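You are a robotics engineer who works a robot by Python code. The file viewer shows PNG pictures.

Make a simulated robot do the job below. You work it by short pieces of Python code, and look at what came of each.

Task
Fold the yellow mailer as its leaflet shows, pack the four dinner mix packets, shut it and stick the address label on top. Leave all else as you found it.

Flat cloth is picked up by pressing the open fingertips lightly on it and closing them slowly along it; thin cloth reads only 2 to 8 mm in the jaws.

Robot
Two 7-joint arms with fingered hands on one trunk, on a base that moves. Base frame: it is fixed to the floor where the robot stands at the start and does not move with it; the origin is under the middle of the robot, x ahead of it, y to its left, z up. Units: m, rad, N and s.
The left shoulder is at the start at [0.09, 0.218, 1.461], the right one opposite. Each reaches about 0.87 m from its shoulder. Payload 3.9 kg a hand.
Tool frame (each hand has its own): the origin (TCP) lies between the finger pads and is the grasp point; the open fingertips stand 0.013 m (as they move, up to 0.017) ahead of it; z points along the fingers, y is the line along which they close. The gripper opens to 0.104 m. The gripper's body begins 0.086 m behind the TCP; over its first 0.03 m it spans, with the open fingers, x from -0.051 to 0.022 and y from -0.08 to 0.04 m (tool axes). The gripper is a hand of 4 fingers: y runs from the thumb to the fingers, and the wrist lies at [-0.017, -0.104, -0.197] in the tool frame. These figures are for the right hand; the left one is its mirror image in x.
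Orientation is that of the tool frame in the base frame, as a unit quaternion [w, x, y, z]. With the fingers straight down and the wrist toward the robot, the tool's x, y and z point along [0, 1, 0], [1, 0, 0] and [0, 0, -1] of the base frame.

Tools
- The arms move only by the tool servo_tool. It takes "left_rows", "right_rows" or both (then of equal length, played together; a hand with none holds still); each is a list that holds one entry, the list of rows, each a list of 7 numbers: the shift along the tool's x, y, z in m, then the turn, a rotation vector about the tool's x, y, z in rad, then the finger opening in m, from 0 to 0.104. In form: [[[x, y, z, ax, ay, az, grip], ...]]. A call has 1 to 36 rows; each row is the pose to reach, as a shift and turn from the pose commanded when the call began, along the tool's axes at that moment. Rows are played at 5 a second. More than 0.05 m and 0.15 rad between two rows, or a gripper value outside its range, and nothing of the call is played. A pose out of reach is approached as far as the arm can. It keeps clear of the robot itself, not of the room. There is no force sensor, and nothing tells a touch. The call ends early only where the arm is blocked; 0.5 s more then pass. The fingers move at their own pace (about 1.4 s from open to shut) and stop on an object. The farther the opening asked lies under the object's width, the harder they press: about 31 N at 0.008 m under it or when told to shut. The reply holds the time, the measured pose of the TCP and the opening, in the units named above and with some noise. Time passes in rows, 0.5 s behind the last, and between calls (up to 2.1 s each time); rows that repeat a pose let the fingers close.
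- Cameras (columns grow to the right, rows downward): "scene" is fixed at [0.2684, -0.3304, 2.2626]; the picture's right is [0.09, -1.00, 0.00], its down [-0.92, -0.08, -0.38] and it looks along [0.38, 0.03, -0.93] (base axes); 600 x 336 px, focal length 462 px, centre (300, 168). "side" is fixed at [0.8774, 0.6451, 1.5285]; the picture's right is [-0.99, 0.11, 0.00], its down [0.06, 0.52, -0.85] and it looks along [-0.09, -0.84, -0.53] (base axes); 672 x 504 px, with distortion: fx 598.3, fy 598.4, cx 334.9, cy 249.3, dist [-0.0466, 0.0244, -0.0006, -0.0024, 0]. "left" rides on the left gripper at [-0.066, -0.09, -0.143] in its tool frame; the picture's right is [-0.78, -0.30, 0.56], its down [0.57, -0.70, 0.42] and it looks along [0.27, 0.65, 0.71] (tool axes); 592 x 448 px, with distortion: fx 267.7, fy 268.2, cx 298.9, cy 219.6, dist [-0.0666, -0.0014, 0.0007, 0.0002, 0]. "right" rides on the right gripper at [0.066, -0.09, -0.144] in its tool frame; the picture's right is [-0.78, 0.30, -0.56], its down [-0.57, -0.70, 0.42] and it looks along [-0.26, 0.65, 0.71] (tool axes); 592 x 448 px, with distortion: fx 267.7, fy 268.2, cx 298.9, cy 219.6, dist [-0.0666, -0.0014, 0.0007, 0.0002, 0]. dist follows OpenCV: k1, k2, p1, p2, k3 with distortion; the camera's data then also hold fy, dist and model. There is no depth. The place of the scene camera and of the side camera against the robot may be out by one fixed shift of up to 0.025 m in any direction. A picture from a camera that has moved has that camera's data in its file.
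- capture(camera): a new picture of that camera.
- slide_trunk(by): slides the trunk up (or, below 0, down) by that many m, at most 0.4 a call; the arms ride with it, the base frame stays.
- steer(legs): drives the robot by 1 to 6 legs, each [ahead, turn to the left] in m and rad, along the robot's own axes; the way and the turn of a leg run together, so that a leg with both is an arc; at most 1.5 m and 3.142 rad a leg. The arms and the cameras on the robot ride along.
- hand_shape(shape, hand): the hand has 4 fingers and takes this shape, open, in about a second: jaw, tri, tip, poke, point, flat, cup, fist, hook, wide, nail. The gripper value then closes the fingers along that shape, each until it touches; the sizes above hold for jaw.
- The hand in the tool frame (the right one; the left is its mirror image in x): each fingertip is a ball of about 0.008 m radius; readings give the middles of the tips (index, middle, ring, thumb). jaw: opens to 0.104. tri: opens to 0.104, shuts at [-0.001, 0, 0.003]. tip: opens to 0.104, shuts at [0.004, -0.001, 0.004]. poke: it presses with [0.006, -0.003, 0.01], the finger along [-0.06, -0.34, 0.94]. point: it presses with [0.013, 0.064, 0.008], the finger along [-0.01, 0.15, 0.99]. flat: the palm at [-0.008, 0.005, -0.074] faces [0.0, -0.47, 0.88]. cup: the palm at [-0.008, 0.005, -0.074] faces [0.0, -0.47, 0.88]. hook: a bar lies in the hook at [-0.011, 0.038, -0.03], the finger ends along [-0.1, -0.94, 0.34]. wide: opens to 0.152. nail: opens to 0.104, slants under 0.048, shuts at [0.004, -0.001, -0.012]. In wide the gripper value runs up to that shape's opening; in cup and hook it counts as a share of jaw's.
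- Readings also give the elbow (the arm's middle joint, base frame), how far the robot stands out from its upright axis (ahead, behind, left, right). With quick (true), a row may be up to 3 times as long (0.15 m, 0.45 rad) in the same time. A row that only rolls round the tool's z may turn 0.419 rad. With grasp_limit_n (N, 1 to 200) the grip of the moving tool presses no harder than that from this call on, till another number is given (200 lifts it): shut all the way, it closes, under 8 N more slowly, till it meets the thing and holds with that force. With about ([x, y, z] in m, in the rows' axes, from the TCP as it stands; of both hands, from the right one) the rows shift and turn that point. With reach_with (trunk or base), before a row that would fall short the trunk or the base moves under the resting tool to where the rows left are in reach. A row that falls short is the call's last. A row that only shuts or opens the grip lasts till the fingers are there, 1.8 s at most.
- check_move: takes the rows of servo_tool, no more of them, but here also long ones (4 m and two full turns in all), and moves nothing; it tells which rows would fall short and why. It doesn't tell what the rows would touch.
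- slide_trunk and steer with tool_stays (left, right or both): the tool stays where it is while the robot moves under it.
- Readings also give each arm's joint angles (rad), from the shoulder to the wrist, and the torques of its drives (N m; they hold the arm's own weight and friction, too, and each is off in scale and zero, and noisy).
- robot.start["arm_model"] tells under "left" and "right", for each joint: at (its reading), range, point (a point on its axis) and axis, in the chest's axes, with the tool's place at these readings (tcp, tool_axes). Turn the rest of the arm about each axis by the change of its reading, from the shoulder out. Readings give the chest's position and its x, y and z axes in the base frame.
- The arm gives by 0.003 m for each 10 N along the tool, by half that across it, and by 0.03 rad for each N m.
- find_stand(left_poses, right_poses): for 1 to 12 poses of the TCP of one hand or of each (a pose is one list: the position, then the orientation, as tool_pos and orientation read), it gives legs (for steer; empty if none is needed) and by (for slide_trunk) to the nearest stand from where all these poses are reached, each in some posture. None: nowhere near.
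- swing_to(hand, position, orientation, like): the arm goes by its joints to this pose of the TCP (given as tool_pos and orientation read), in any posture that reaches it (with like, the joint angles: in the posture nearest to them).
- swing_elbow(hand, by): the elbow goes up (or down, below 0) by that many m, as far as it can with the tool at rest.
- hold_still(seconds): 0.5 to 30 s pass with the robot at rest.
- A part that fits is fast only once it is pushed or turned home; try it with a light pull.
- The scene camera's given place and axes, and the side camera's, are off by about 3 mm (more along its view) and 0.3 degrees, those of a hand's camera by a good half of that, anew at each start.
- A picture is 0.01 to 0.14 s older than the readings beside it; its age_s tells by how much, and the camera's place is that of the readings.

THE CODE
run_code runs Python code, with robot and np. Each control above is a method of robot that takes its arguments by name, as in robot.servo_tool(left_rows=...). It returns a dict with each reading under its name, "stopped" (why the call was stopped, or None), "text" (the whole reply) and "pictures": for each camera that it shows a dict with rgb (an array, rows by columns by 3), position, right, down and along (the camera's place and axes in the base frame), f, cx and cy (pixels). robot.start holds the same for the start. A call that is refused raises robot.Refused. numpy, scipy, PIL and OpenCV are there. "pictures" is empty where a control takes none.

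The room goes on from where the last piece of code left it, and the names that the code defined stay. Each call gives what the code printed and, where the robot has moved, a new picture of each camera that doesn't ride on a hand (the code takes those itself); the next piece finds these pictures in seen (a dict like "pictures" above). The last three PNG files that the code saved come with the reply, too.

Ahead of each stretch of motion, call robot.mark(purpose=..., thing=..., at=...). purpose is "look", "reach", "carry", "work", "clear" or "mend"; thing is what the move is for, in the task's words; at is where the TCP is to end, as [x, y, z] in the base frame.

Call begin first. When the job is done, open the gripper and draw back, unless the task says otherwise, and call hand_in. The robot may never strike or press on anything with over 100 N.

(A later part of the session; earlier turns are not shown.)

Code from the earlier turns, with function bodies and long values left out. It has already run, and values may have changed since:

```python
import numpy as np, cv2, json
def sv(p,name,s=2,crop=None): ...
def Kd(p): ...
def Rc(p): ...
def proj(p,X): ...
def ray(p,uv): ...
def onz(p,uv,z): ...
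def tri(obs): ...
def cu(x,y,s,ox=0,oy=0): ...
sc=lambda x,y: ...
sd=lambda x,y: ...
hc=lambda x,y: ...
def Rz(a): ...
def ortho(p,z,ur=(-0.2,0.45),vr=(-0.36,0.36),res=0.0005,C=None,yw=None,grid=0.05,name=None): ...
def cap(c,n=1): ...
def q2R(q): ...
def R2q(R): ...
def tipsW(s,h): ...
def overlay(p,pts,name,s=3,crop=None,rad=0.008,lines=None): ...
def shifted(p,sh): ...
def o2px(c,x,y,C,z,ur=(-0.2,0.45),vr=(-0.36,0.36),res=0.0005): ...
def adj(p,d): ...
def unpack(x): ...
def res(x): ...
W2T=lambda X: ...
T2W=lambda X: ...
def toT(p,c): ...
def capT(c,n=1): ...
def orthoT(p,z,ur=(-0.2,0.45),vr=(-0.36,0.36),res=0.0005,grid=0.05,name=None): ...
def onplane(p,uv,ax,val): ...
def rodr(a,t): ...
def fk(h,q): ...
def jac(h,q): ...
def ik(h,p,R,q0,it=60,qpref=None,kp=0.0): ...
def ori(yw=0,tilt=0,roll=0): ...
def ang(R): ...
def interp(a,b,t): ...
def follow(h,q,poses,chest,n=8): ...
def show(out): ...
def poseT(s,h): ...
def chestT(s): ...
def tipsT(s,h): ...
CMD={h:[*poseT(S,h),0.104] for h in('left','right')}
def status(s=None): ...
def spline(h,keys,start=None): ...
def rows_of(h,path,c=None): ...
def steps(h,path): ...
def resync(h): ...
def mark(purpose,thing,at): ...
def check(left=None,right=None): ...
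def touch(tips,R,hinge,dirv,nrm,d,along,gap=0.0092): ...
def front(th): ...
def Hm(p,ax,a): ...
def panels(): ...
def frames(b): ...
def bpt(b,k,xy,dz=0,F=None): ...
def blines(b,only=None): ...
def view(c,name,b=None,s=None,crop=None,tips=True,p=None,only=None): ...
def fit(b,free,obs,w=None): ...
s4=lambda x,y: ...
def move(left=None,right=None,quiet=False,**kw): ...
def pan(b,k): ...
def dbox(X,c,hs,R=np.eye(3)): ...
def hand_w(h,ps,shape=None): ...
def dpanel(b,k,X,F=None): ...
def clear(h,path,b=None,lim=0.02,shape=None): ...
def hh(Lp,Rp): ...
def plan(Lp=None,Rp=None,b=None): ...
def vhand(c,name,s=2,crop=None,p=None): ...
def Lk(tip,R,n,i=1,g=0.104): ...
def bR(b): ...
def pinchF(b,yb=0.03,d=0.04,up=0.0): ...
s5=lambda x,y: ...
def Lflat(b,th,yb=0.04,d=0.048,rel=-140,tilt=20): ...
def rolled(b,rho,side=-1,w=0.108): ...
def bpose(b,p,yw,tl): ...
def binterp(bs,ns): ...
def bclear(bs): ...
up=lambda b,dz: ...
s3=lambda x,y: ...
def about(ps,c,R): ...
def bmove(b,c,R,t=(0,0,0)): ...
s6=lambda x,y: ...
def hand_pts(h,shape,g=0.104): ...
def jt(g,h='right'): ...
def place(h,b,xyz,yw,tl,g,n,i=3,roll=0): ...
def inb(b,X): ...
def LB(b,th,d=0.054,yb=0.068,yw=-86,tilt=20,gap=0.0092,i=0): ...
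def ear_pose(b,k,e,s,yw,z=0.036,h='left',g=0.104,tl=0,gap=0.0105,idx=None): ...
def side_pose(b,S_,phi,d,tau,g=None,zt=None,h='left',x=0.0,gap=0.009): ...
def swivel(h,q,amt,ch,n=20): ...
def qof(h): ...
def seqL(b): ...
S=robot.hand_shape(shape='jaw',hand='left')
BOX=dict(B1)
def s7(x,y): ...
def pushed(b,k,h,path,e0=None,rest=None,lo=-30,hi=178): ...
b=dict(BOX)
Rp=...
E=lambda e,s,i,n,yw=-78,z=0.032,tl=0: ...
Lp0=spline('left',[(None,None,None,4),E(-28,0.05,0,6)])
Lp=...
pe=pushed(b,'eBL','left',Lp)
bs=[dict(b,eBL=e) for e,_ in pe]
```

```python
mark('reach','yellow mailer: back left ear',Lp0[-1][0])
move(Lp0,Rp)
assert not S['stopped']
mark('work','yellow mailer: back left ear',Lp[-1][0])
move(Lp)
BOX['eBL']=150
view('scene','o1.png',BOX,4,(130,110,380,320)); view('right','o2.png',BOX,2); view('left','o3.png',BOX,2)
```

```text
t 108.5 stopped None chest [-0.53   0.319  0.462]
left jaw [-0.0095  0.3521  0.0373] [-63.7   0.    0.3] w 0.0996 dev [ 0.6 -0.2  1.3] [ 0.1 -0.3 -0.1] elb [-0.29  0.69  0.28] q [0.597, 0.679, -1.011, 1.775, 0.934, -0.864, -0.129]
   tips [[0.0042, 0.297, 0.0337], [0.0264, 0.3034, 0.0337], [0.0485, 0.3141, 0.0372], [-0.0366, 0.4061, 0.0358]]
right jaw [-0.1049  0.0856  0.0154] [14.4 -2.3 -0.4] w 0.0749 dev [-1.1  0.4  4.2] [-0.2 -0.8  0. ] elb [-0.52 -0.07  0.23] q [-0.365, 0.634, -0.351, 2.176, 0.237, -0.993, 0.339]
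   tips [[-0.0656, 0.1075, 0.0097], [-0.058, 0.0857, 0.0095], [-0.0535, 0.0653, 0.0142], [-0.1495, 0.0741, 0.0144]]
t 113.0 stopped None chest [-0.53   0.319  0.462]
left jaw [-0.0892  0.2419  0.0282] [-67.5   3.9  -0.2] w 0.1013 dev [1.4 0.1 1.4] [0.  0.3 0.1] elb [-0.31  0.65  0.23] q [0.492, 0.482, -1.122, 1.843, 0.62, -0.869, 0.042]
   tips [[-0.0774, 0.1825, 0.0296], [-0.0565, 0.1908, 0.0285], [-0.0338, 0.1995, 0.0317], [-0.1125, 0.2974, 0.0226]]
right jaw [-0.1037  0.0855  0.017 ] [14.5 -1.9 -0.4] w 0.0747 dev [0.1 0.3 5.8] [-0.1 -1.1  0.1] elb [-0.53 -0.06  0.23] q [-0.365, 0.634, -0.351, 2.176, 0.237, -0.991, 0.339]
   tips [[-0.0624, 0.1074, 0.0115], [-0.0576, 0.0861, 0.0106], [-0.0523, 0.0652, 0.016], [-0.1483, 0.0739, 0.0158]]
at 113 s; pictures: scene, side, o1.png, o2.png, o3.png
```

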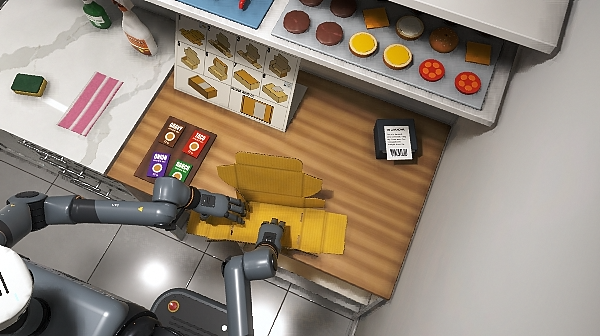

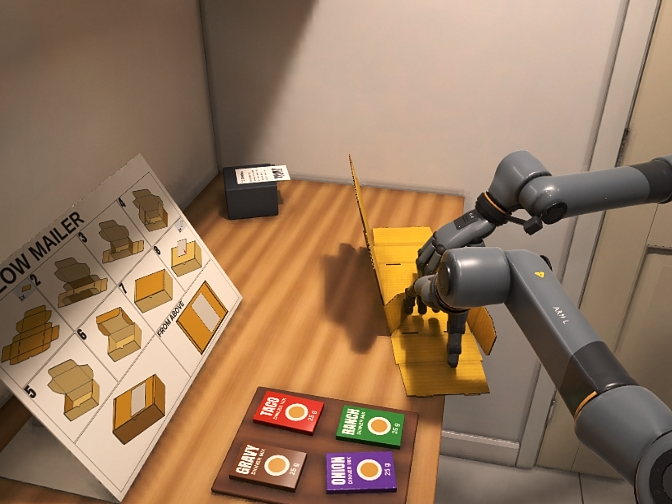

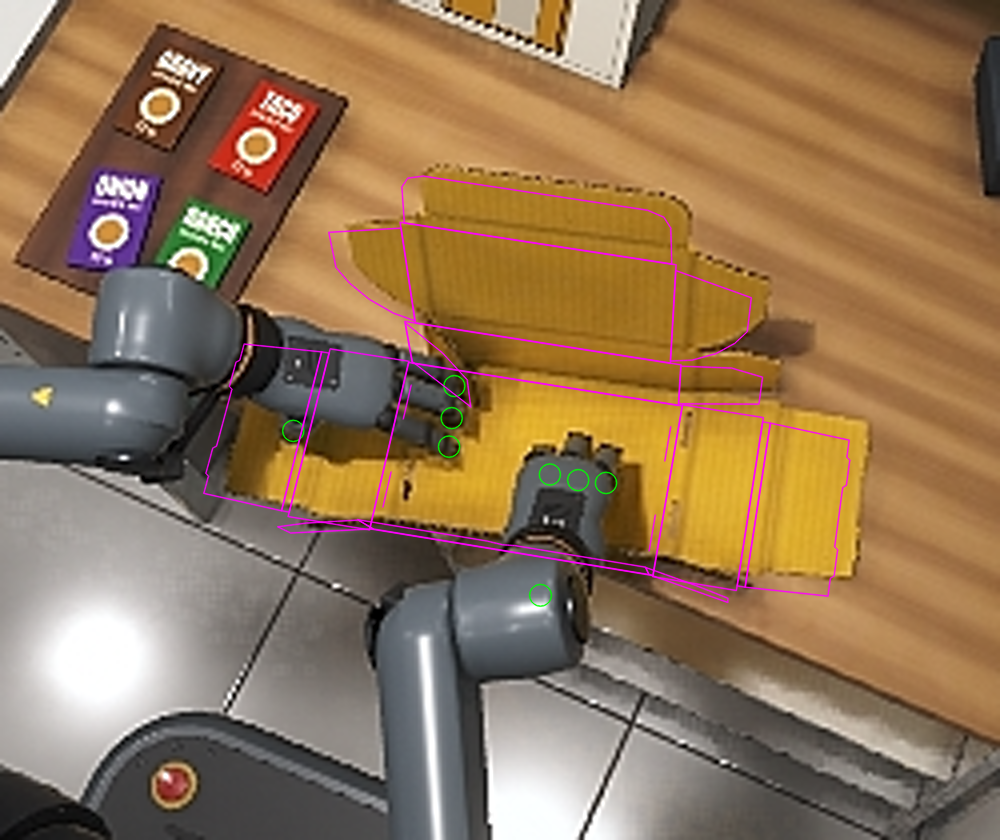

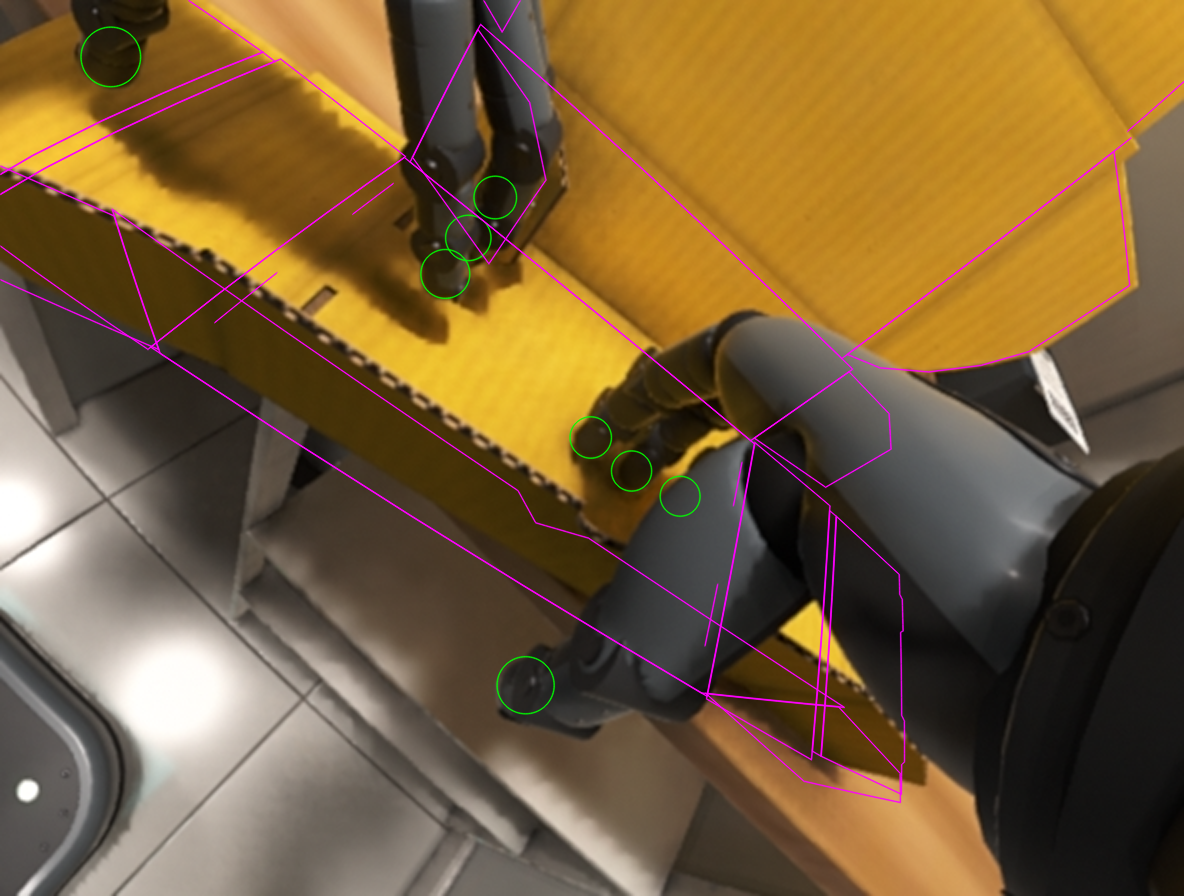

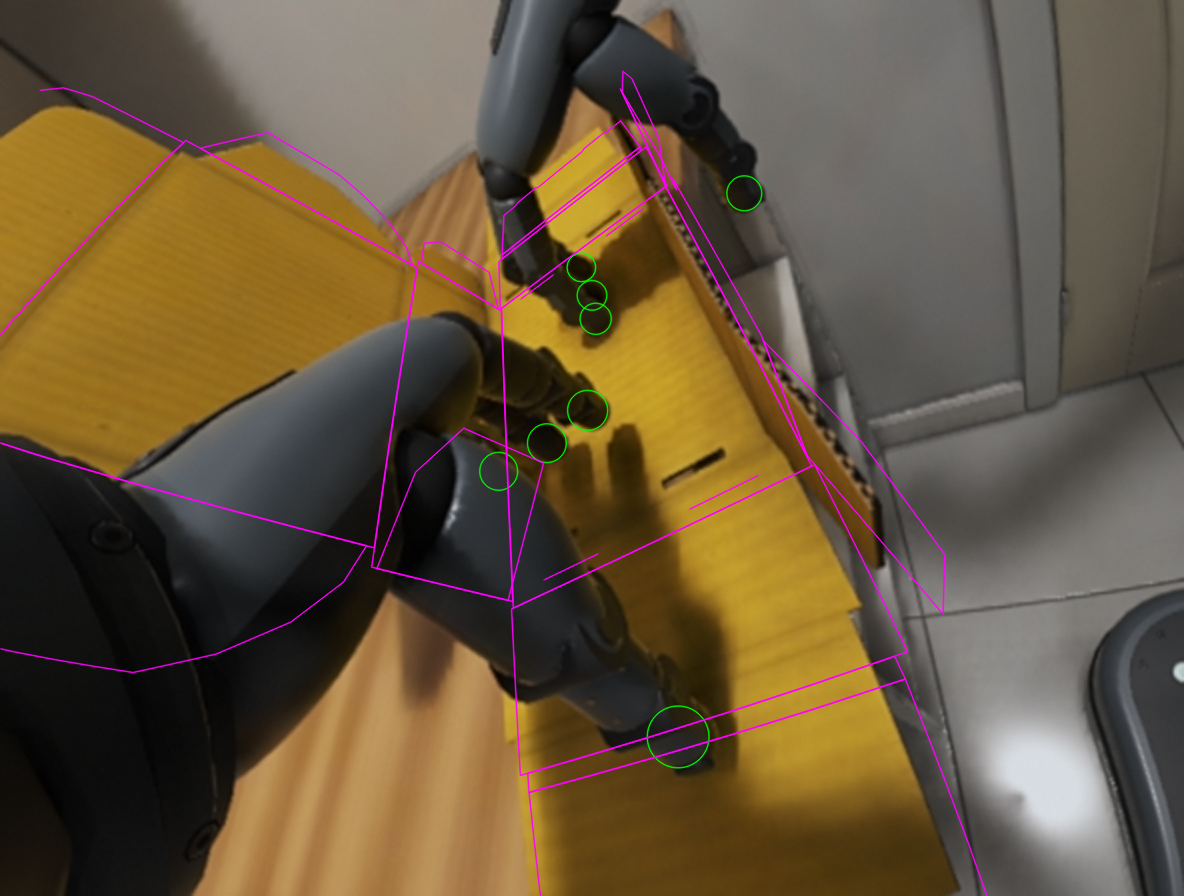

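```python
fit(BOX,['x','y','yaw'],[('left','base',(-0.035,0.102),hc(694,469)),('left','SL',(-0.0675,0.171),hc(860,606)),('left','base',(-0.035,-0.102),hc(603,225)),
 ('scene','IR',(0.0605,-0.2385),s7(868,423)),('scene','IR',(-0.0605,-0.2385),s7(852,577)),('scene','IL',(-0.0605,0.2385),s7(226,492)),('right','SL',(0.0675,0.171),hc(316,72)),('right','base',(-0.035,0.102),hc(316,303))])
fit(BOX,['B','lid','eBL'],[('right','eBL',(0.069,0.167),hc(512,262)),('right','eBL',(0.111,0.167),hc(566,183)),('right','lid',(0.258,-0.097),hc(1138,146)),('right','wR',(0.232,-0.151),hc(1137,286)),('left','wR',(0.232,-0.151),hc(262,143))])
def tooltips(h):
    p,R=poseT(S,h); return ((tipsT(S,h)-p)@R-jt(S[h+'_width'] if False else CMD[h][2],h))*1000
print(tooltips('left').round(1)); print(tooltips('right').round(1))
print(inb(BOX,tipsT(S,'left')).round(4),inb(BOX,tipsT(S,'right')).round(4))
print([ (k,S[k]) for k in S if 'torq' in k])
view('side','o1.png',BOX,4,(300,130,560,420)); view('right','o2.png',BOX,2); view('left','o3.png',BOX,2)
```

```text
{'x': -0.0474, 'y': 0.1163, 'yaw': 15.8} res [0.9 1.1 0.6 0.4 0.3 0.6 0.5 5.9]
{'B': 75.4, 'lid': 4.0, 'eBL': 140.5} res [2.7 1.4 1.7 2.5 2. ]
[[ 0.1 -0.6 -1.3]
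 [-0.4 -0.4 -0.3]
 [-0.1  0.5  0.5]
 [-0.3 -0.4  0.5]]
[[ 0.3  0.1 -0.1]
 [ 0.1 -0.5  1. ]
 [ 1.1 -0.8 -0.3]
 [ 0.  -0.5  1.2]]
[[-0.0108  0.0718  0.0296]
 [ 0.0116  0.0742  0.0285]
 [ 0.0358  0.0763  0.0317]
 [-0.0133  0.192   0.0226]] [[-0.0169 -0.0045  0.0115]
 [-0.018  -0.0262  0.0106]
 [-0.0186 -0.0478  0.016 ]
 [-0.1086 -0.0133  0.0158]]
[('left_joint torques', [12.02, -0.71, 5.92, 7.6, -0.96, 0.64, 0.03]), ('right_joint torques', [0.08, 5.35, 2.51, 3.52, -0.08, -0.42, -0.07])]
at 113 s; pictures: o1.png, o2.png, o3.png
```

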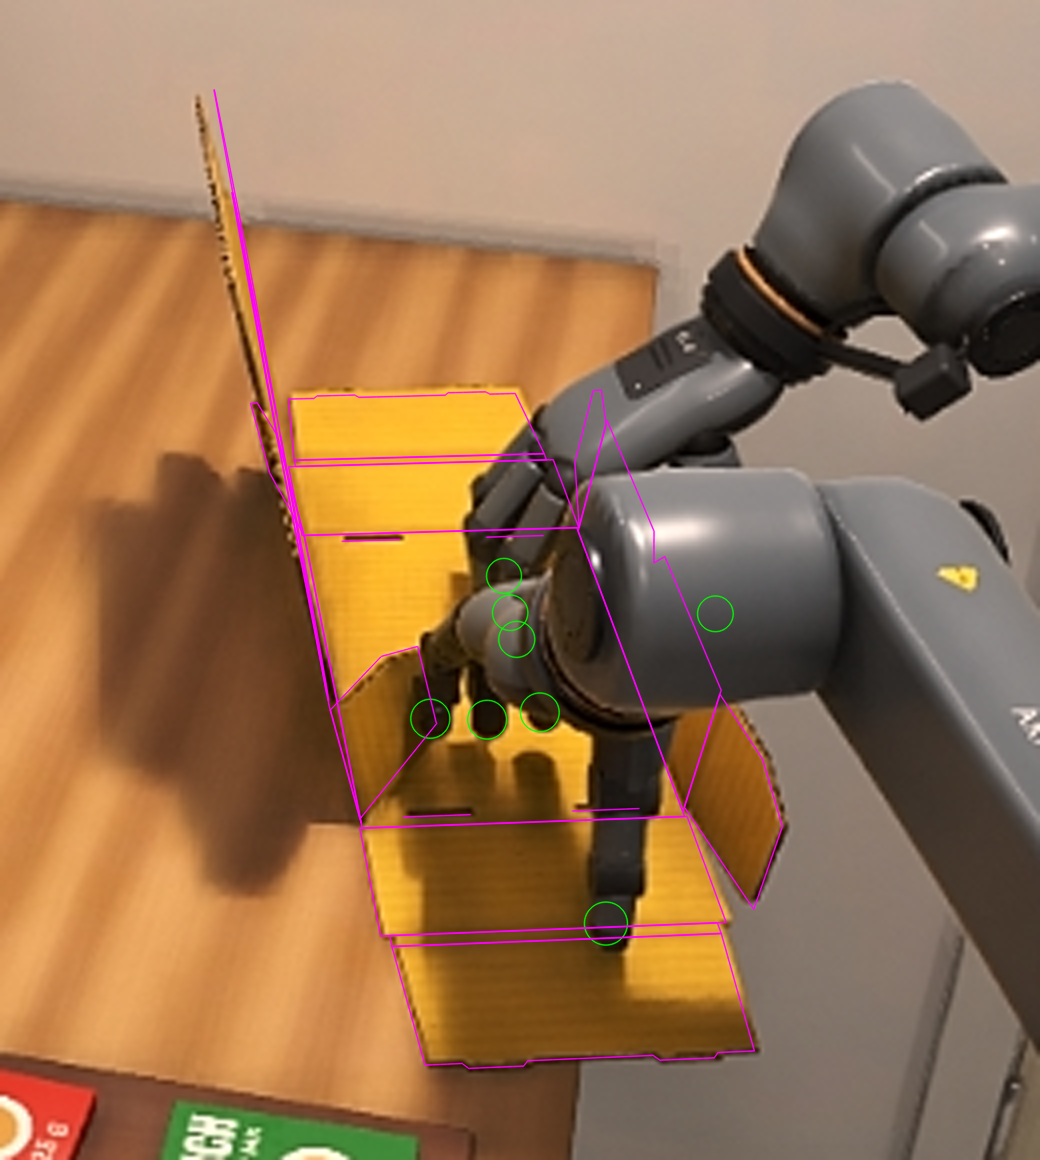

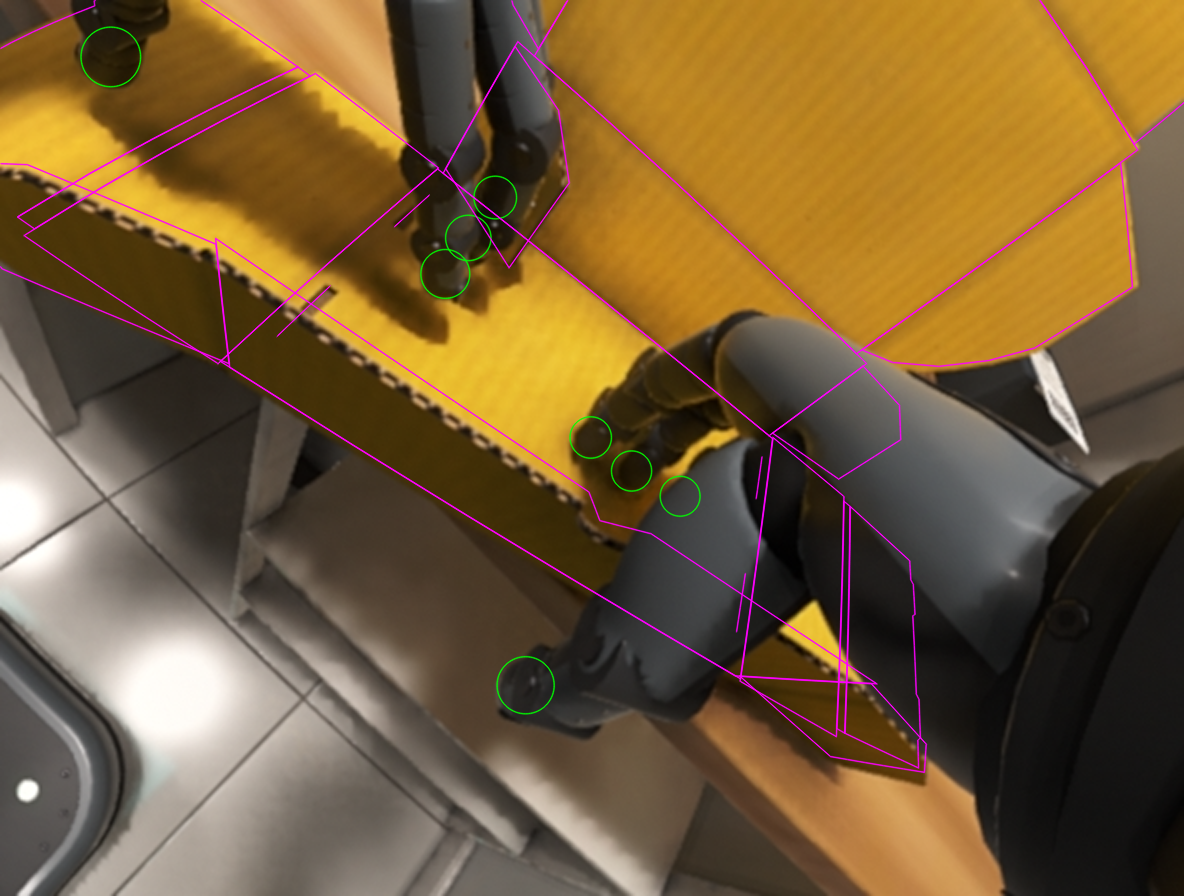

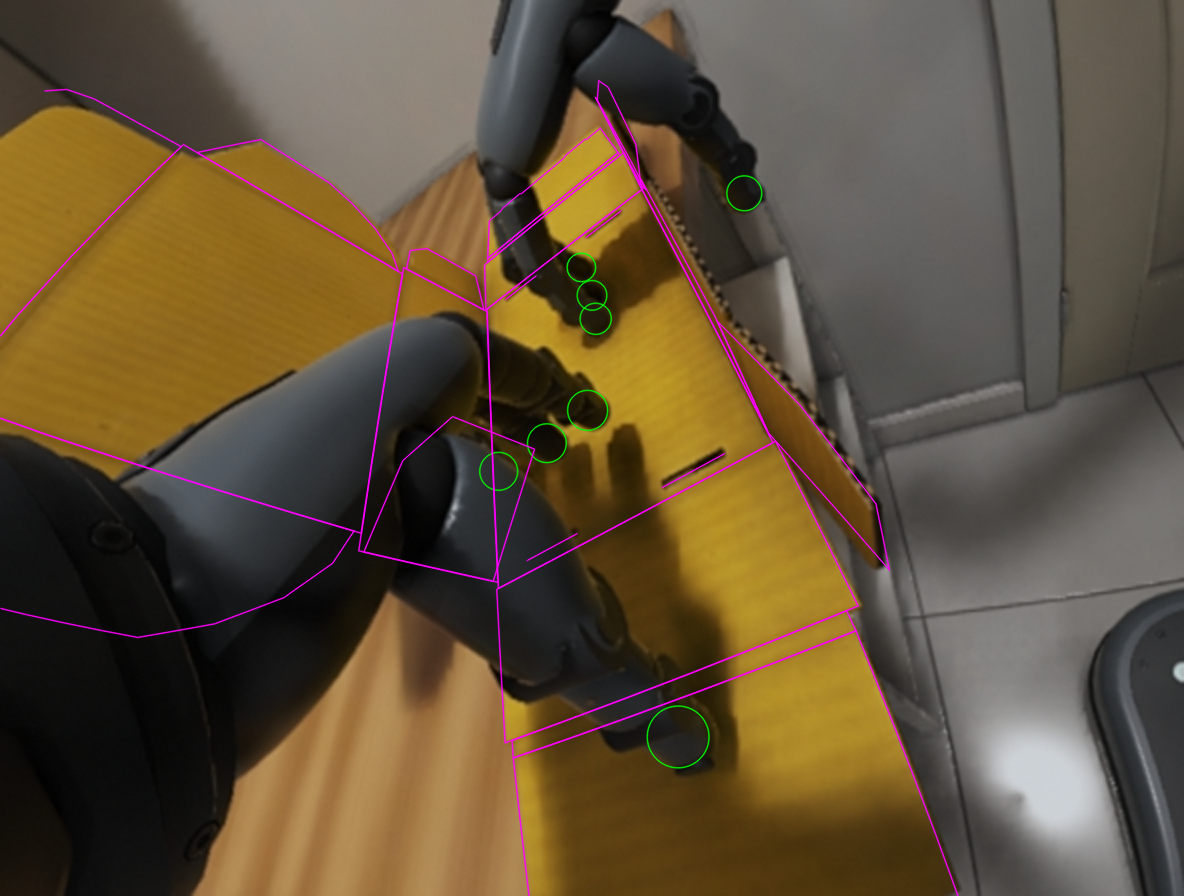

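```python
BOX.update(B=76,lid=0,F=80)
b=dict(BOX)
E=lambda e,s,i,n,yw=-82,z=0.031,tl=4:(*ear_pose(b,'eBL',e,s,yw,z,idx=i,tl=tl),n)
Rp=spline('right',[(CMD['right'][0]+[0,0,-0.003],None,None,2)])
Lp=spline('left',[(None,None,None,1),E(150,0.046,2,2),E(159,0.048,2,3)])
pe=pushed(b,'eBL','left',Lp); print(pe); plan(Lp,Rp,[dict(b,eBL=e) for e,_ in pe])
mark('work','yellow mailer: back left ear',Lp[-1][0])
move(Lp,Rp)
BOX['eBL']=157
view('side','o1.png',BOX,4,(300,130,560,420)); view('right','o2.png',BOX,2)
```

```text
[(141, 'rtip'), (143, 'rtip'), (149, 'rtip'), (154, 'rtip'), (157, 'rtip'), (158, 'rtip')]
left n 6 steps [0.005 0.012]
  err 0.000 ymin 0.31 marg 0.67
  q [ 0.52  0.43 -1.12  1.78  0.61 -0.87  0.06] err 0.000 elb [-0.31  0.63  0.23] wr [-0.11  0.35  0.22] ymin 0.31 marg 0.73 j4
right n 6 steps [0.002 0.   ]
  err 0.000 ymin -0.06 marg 0.36
  q [-0.35  0.63 -0.36  2.15  0.25 -0.99  0.34] err 0.000 elb [-0.52 -0.06  0.23] wr [-0.19  0.05  0.21] ymin -0.06 marg 0.37 j4
every row is in reach
left 
  left near: table 14mm(ttip@2), base 16mm(itip@0), eBL 0mm(rtip@5), rL 11mm(ttip@5), IL 11mm(ttip@5), SL 12mm(ttip@5), B 18mm(rtip@5)
  right near: table -6mm(itip@1), base -9mm(itip@1), F 8mm(tp@1)
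  hand-hand (np.float64(0.043), 'id', 'ipip', 5)
t 114.7 stopped None chest [-0.53   0.319  0.462]
left jaw [-0.0769  0.2297  0.0262] [-66.2   4.    0.1] w 0.1013 dev [-0.2 -1.3 -0.6] [ 0.  -0.1 -0. ] elb [-0.31  0.64  0.23] q [0.515, 0.435, -1.119, 1.785, 0.606, -0.869, 0.059]
   tips [[-0.0639, 0.1705, 0.0277], [-0.0432, 0.1794, 0.0267], [-0.02, 0.1878, 0.0309], [-0.1029, 0.2849, 0.0221]]
right jaw [-0.1054  0.0851  0.0162] [14.4 -1.9 -0.3] w 0.0743 dev [-1.6 -0.   8. ] [-0.  -1.2  0. ] elb [-0.52 -0.06  0.23] q [-0.365, 0.632, -0.353, 2.171, 0.234, -0.981, 0.337]
   tips [[-0.0641, 0.107, 0.0108], [-0.0594, 0.0857, 0.0105], [-0.054, 0.0648, 0.0152], [-0.15, 0.0737, 0.0149]]
at 115 s; pictures: scene, side, o1.png, o2.png
```

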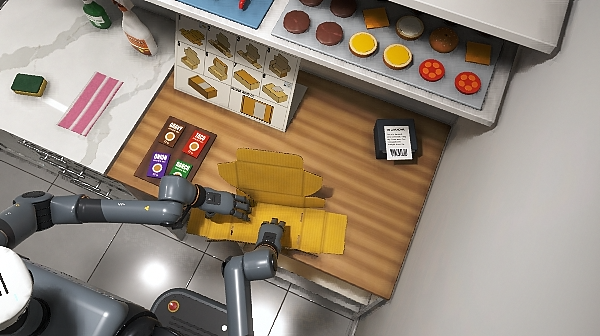

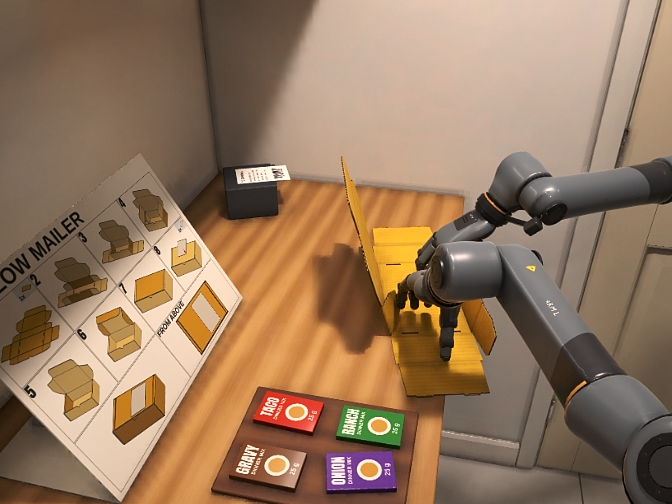

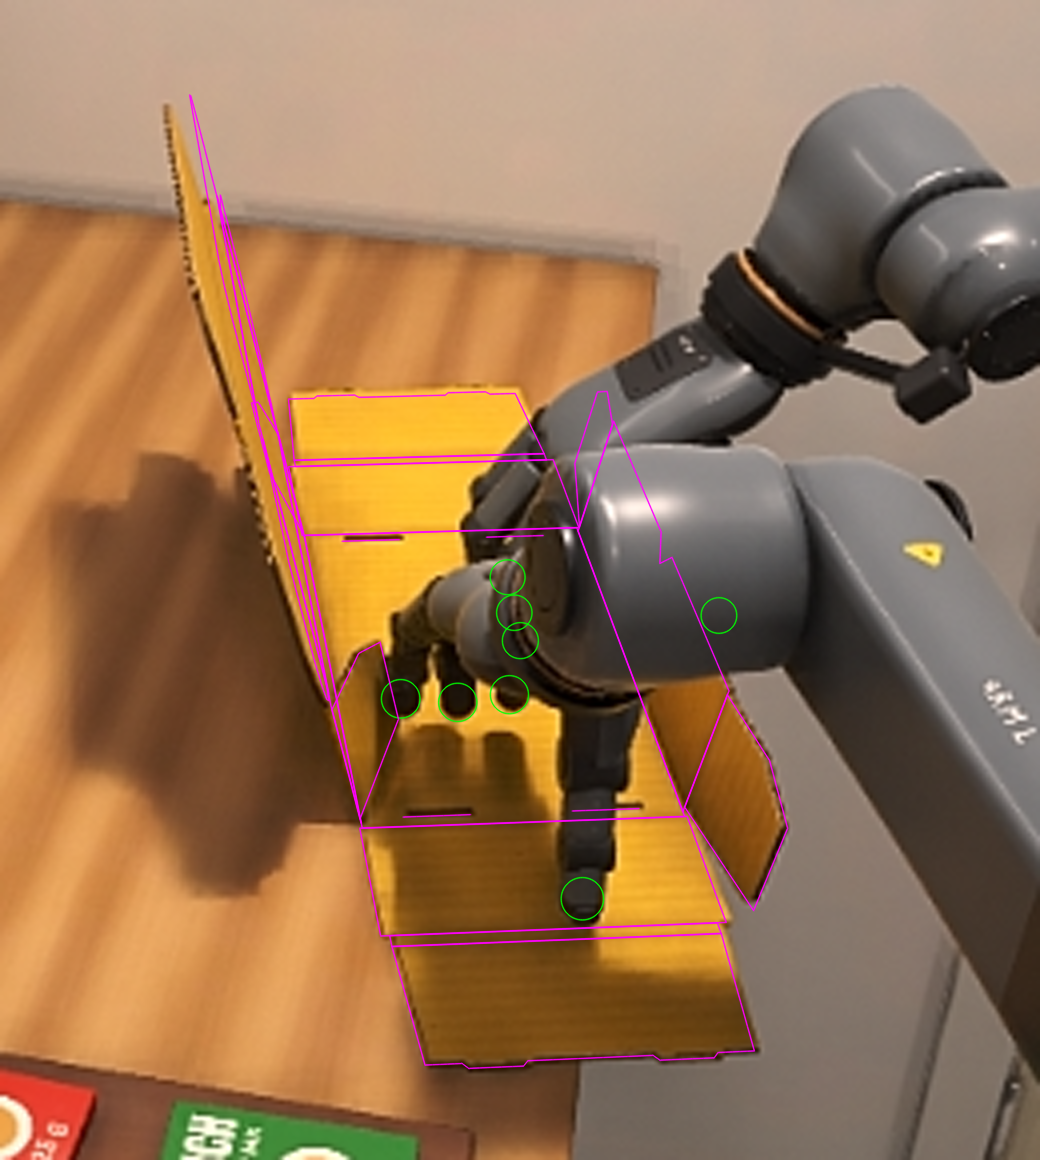

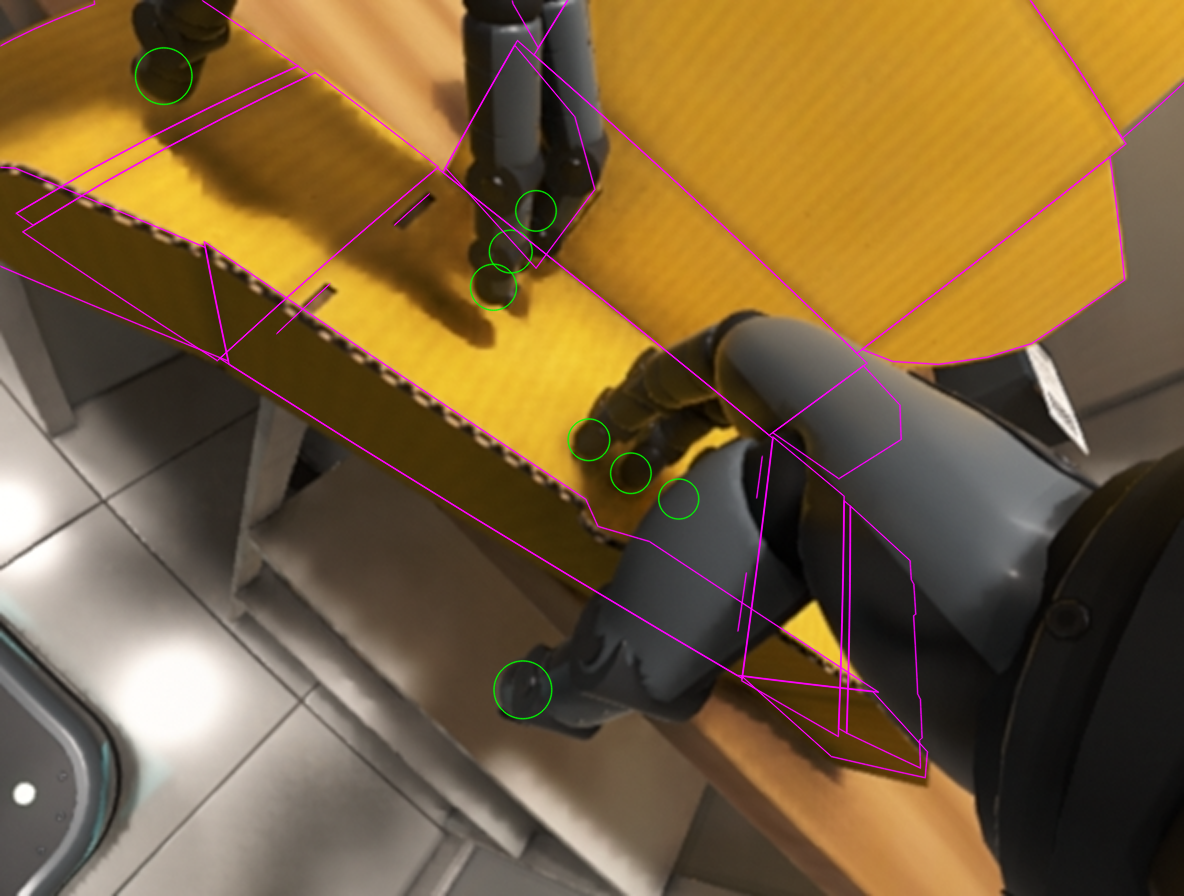

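```python
b=dict(BOX,B=77,eBL=90)
EB=lambda e,s,i,n,yw=-82,z=0.032,tl=3:(*ear_pose(b,'eBL',e,s,yw,z,idx=i,tl=tl),n)
EF=lambda e,s,i,n,yw=-75,z=0.032,tl=3:(*ear_pose(b,'eFL',e,s,yw,z,idx=i,tl=tl),n)
Lp0=spline('left',[EB(125,0.049,2,3),EB(88,0.052,2,3),place('left',b,(-0.03,0.168,0.034),-80,2,0.104,3,2),place('left',b,(-0.08,0.19,0.034),-78,2,0.104,3,2),EF(-32,0.052,2,3,-78)])
print(pushed(b,'eBL','left',Lp0,157,90))
plan(Lp0,None,b)
Lp=spline('left',[EF(-10,0.048,2,2),EF(25,0.048,2,3),EF(52,0.047,2,2,-72),EF(70,0.044,1,2,-66),EF(90,0.040,0,3,-58),EF(125,0.041,0,3,-52),EF(157,0.045,0,4,-52)],start=Lp0[-1])
pe=pushed(b,'eFL','left',Lp); print(pe); print(pushed(b,'eBL','left',Lp))
clear('left',Lp,[dict(b,eFL=e) for e,_ in pe]); hh(Lp,[CMD['right']])
show(follow('left',qof('left'),Lp0+Lp,chestT(S),2)[-12::4])
print(np.array([np.r_[inb(b,p+R@jt(g,'left')[0]),inb(b,p+R@jt(g,'left')[2])] for p,R,g in Lp0+Lp]).round(3))
```

```text
[(152, 'rtip'), (138, 'rtip'), (124, 'rtip'), (113, 'rtip'), (101, 'rtip'), (90, 'rd'), (90, 'rd'), (90, 'rtip'), (90, 'rtip'), (90, 'rtip'), (90, 'rtip'), (90, 'rtip'), (90, 'rtip'), (90, 'rtip'), (90, 'rtip')]
left n 15 steps [0.028 0.017]
  err 0.000 ymin 0.31 marg 0.22
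  q [ 0.07  0.59 -1.25  2.21  0.07 -0.98  0.26] err 0.000 elb [-0.44  0.68  0.21] wr [-0.29  0.37  0.22] ymin 0.34 marg 0.30 j4
every row is in reach
left 
  left near: table 14mm(ttip@0), base 17mm(mtip@0), eBL -10mm(rd@4), SL 14mm(ttip@0), rL 13mm(ttip@0), IL 12mm(ttip@0), eFL -2mm(itip@8)
  hand-hand (np.float64(0.046), 'id', 'ipip', 0)
[(-12, 'rd'), (-6, 'rd'), (6, 'rd'), (18, 'rd'), (29, 'rd'), (41, 'rd'), (55, 'rd'), (65, 'rd'), (77, 'id'), (84, 'id'), (88, 'id'), (90, 'id'), (97, 'id'), (111, 'itip'), (124, 'itip'), (135, 'itip'), (145, 'itip'), (153, 'itip'), (156, 'itip')]
[(90, 'rtip'), (90, 'rtip'), (90, 'rtip'), (90, 'rtip'), (90, 'rtip'), (90, 'rtip'), (90, 'rtip'), (90, 'rtip'), (90, 'rtip'), (90, 'rtip'), (90, 'mtip'), (90, 'mtip'), (90, 'mtip'), (90, 'mtip'), (90, 'rtip'), (90, 'rtip'), (90, 'rtip'), (90, 'rtip'), (90, 'rtip')]
  left near: eFL 0mm(rd@5), SL 17mm(mtip@6), F 9mm(itip@7), eBL 1mm(rtip@15)
  hand-hand (np.float64(0.049), 'ipip', 'imcp', 18)
  q [ 0.14  0.52 -1.13  2.1   0.14 -1.    0.32] err 0.000 elb [-0.42  0.67  0.2 ] wr [-0.23  0.37  0.22] ymin 0.35 marg 0.41 j4
  q [ 0.12  0.42 -1.08  2.03  0.   -1.06  0.47] err 0.000 elb [-0.42  0.64  0.19] wr [-0.22  0.36  0.22] ymin 0.33 marg 0.49 j4
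  q [ 0.12  0.27 -1.12  1.92 -0.15 -1.12  0.58] err 0.000 elb [-0.42  0.6   0.18] wr [-0.23  0.31  0.22] ymin 0.29 marg 0.59 j4
[[-0.005  0.061  0.027  0.042  0.068  0.031]
 [-0.013  0.07   0.028  0.033  0.076  0.032]
 [-0.02   0.079  0.028  0.026  0.085  0.032]
 [-0.023  0.088  0.028  0.024  0.095  0.032]
 [-0.023  0.099  0.028  0.023  0.106  0.032]
 [-0.026  0.111  0.028  0.021  0.117  0.032]
 [-0.037  0.127  0.029  0.009  0.134  0.033]
 [-0.056  0.146  0.029 -0.01   0.154  0.033]
 [-0.076  0.16   0.03  -0.03   0.168  0.034]
 [-0.095  0.168  0.03  -0.049  0.177  0.034]
 [-0.114  0.176  0.03  -0.068  0.185  0.034]
 [-0.126  0.18   0.03  -0.08   0.19   0.034]
 [-0.137  0.169  0.029 -0.091  0.179  0.033]
 [-0.149  0.146  0.029 -0.103  0.156  0.033]
 [-0.155  0.134  0.028 -0.109  0.144  0.032]
 [-0.148  0.135  0.028 -0.102  0.147  0.032]
 [-0.136  0.138  0.028 -0.091  0.15   0.032]
 [-0.127  0.14   0.028 -0.081  0.152  0.032]
 [-0.116  0.141  0.028 -0.071  0.154  0.032]
 [-0.106  0.141  0.028 -0.061  0.153  0.032]
 [-0.097  0.134  0.028 -0.052  0.147  0.032]
 [-0.085  0.127  0.028 -0.041  0.142  0.032]
 [-0.069  0.124  0.03  -0.026  0.14   0.034]
 [-0.055  0.121  0.032 -0.012  0.14   0.036]
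 [-0.044  0.119  0.032 -0.003  0.14   0.036]
 [-0.036  0.117  0.032  0.005  0.14   0.036]
 [-0.031  0.116  0.032  0.008  0.141  0.036]
 [-0.03   0.11   0.032  0.009  0.137  0.036]
 [-0.03   0.1    0.032  0.007  0.128  0.036]
 [-0.032  0.09   0.032  0.005  0.119  0.036]
 [-0.035  0.082  0.032  0.002  0.112  0.036]
 [-0.039  0.075  0.032 -0.002  0.104  0.036]
 [-0.043  0.07   0.032 -0.006  0.099  0.036]
 [-0.044  0.068  0.032 -0.007  0.097  0.036]]
at 115 s; pictures: scene, side
```

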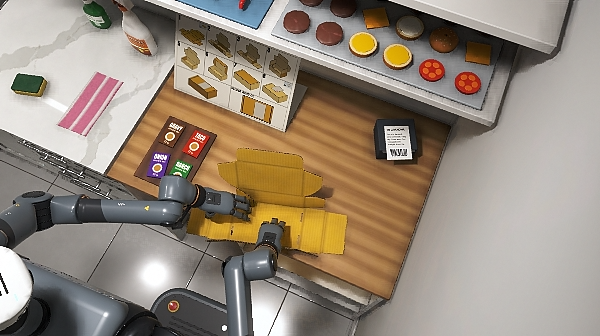

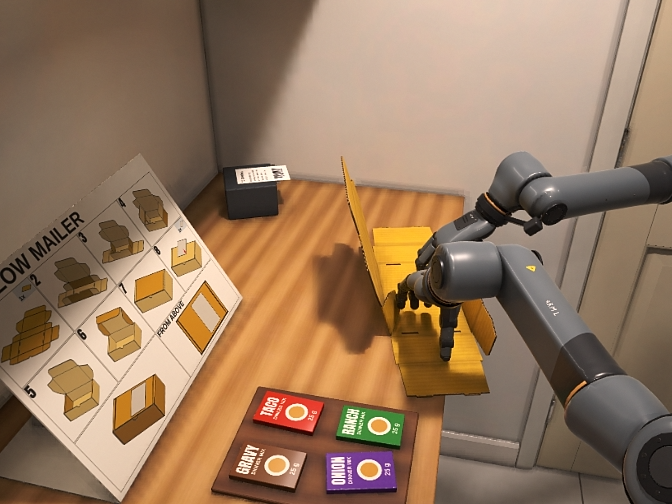

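```python
Lp0=spline('left',[EB(125,0.049,2,3),EB(88,0.052,2,3),place('left',b,(-0.008,0.18,0.034),-80,2,0.104,3,2),place('left',b,(-0.075,0.192,0.034),-78,2,0.104,3,2),EF(-32,0.052,2,3,-78)])
r=clear('left',Lp0[5:],b); assert r.get('eFL',(1,))[0]>0.004
mark('reach','yellow mailer: front left ear',Lp0[-1][0])
move(Lp0)
BOX.update(B=77,eBL=90)
view('side','o1.png',BOX,4,(300,130,560,420)); view('right','o2.png',BOX,2); view('left','o3.png',BOX,2)
```

```text
left near: base 17mm(itip@0), eBL 2mm(rd@0), SL 17mm(itip@0), IL 15mm(ttip@0), rL 20mm(itip@3), eFL 4mm(rtip@7)
t 118.3 stopped None chest [-0.53   0.319  0.462]
left jaw [-0.2505  0.2615  0.0294] [-62.3   3.2   0.3] w 0.1013 dev [-0.3  0.   0.5] [-0.1 -0.4 -0.1] elb [-0.44  0.68  0.21] q [0.052, 0.586, -1.246, 2.217, 0.065, -0.983, 0.248]
   tips [[-0.2334, 0.2033, 0.03], [-0.2133, 0.2135, 0.0291], [-0.1914, 0.2252, 0.0327], [-0.2785, 0.3152, 0.0252]]
right jaw [-0.1057  0.085   0.0167] [14.5 -1.7 -0.5] w 0.0744 dev [-1.9 -0.1  8.5] [-0.1 -1.4  0.1] elb [-0.52 -0.07  0.23] q [-0.367, 0.632, -0.353, 2.171, 0.232, -0.981, 0.337]
   tips [[-0.0644, 0.1069, 0.0114], [-0.0597, 0.0856, 0.0112], [-0.0543, 0.0648, 0.016], [-0.1503, 0.0735, 0.0153]]
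at 118 s; pictures: scene, side, o1.png, o2.png, o3.png
```

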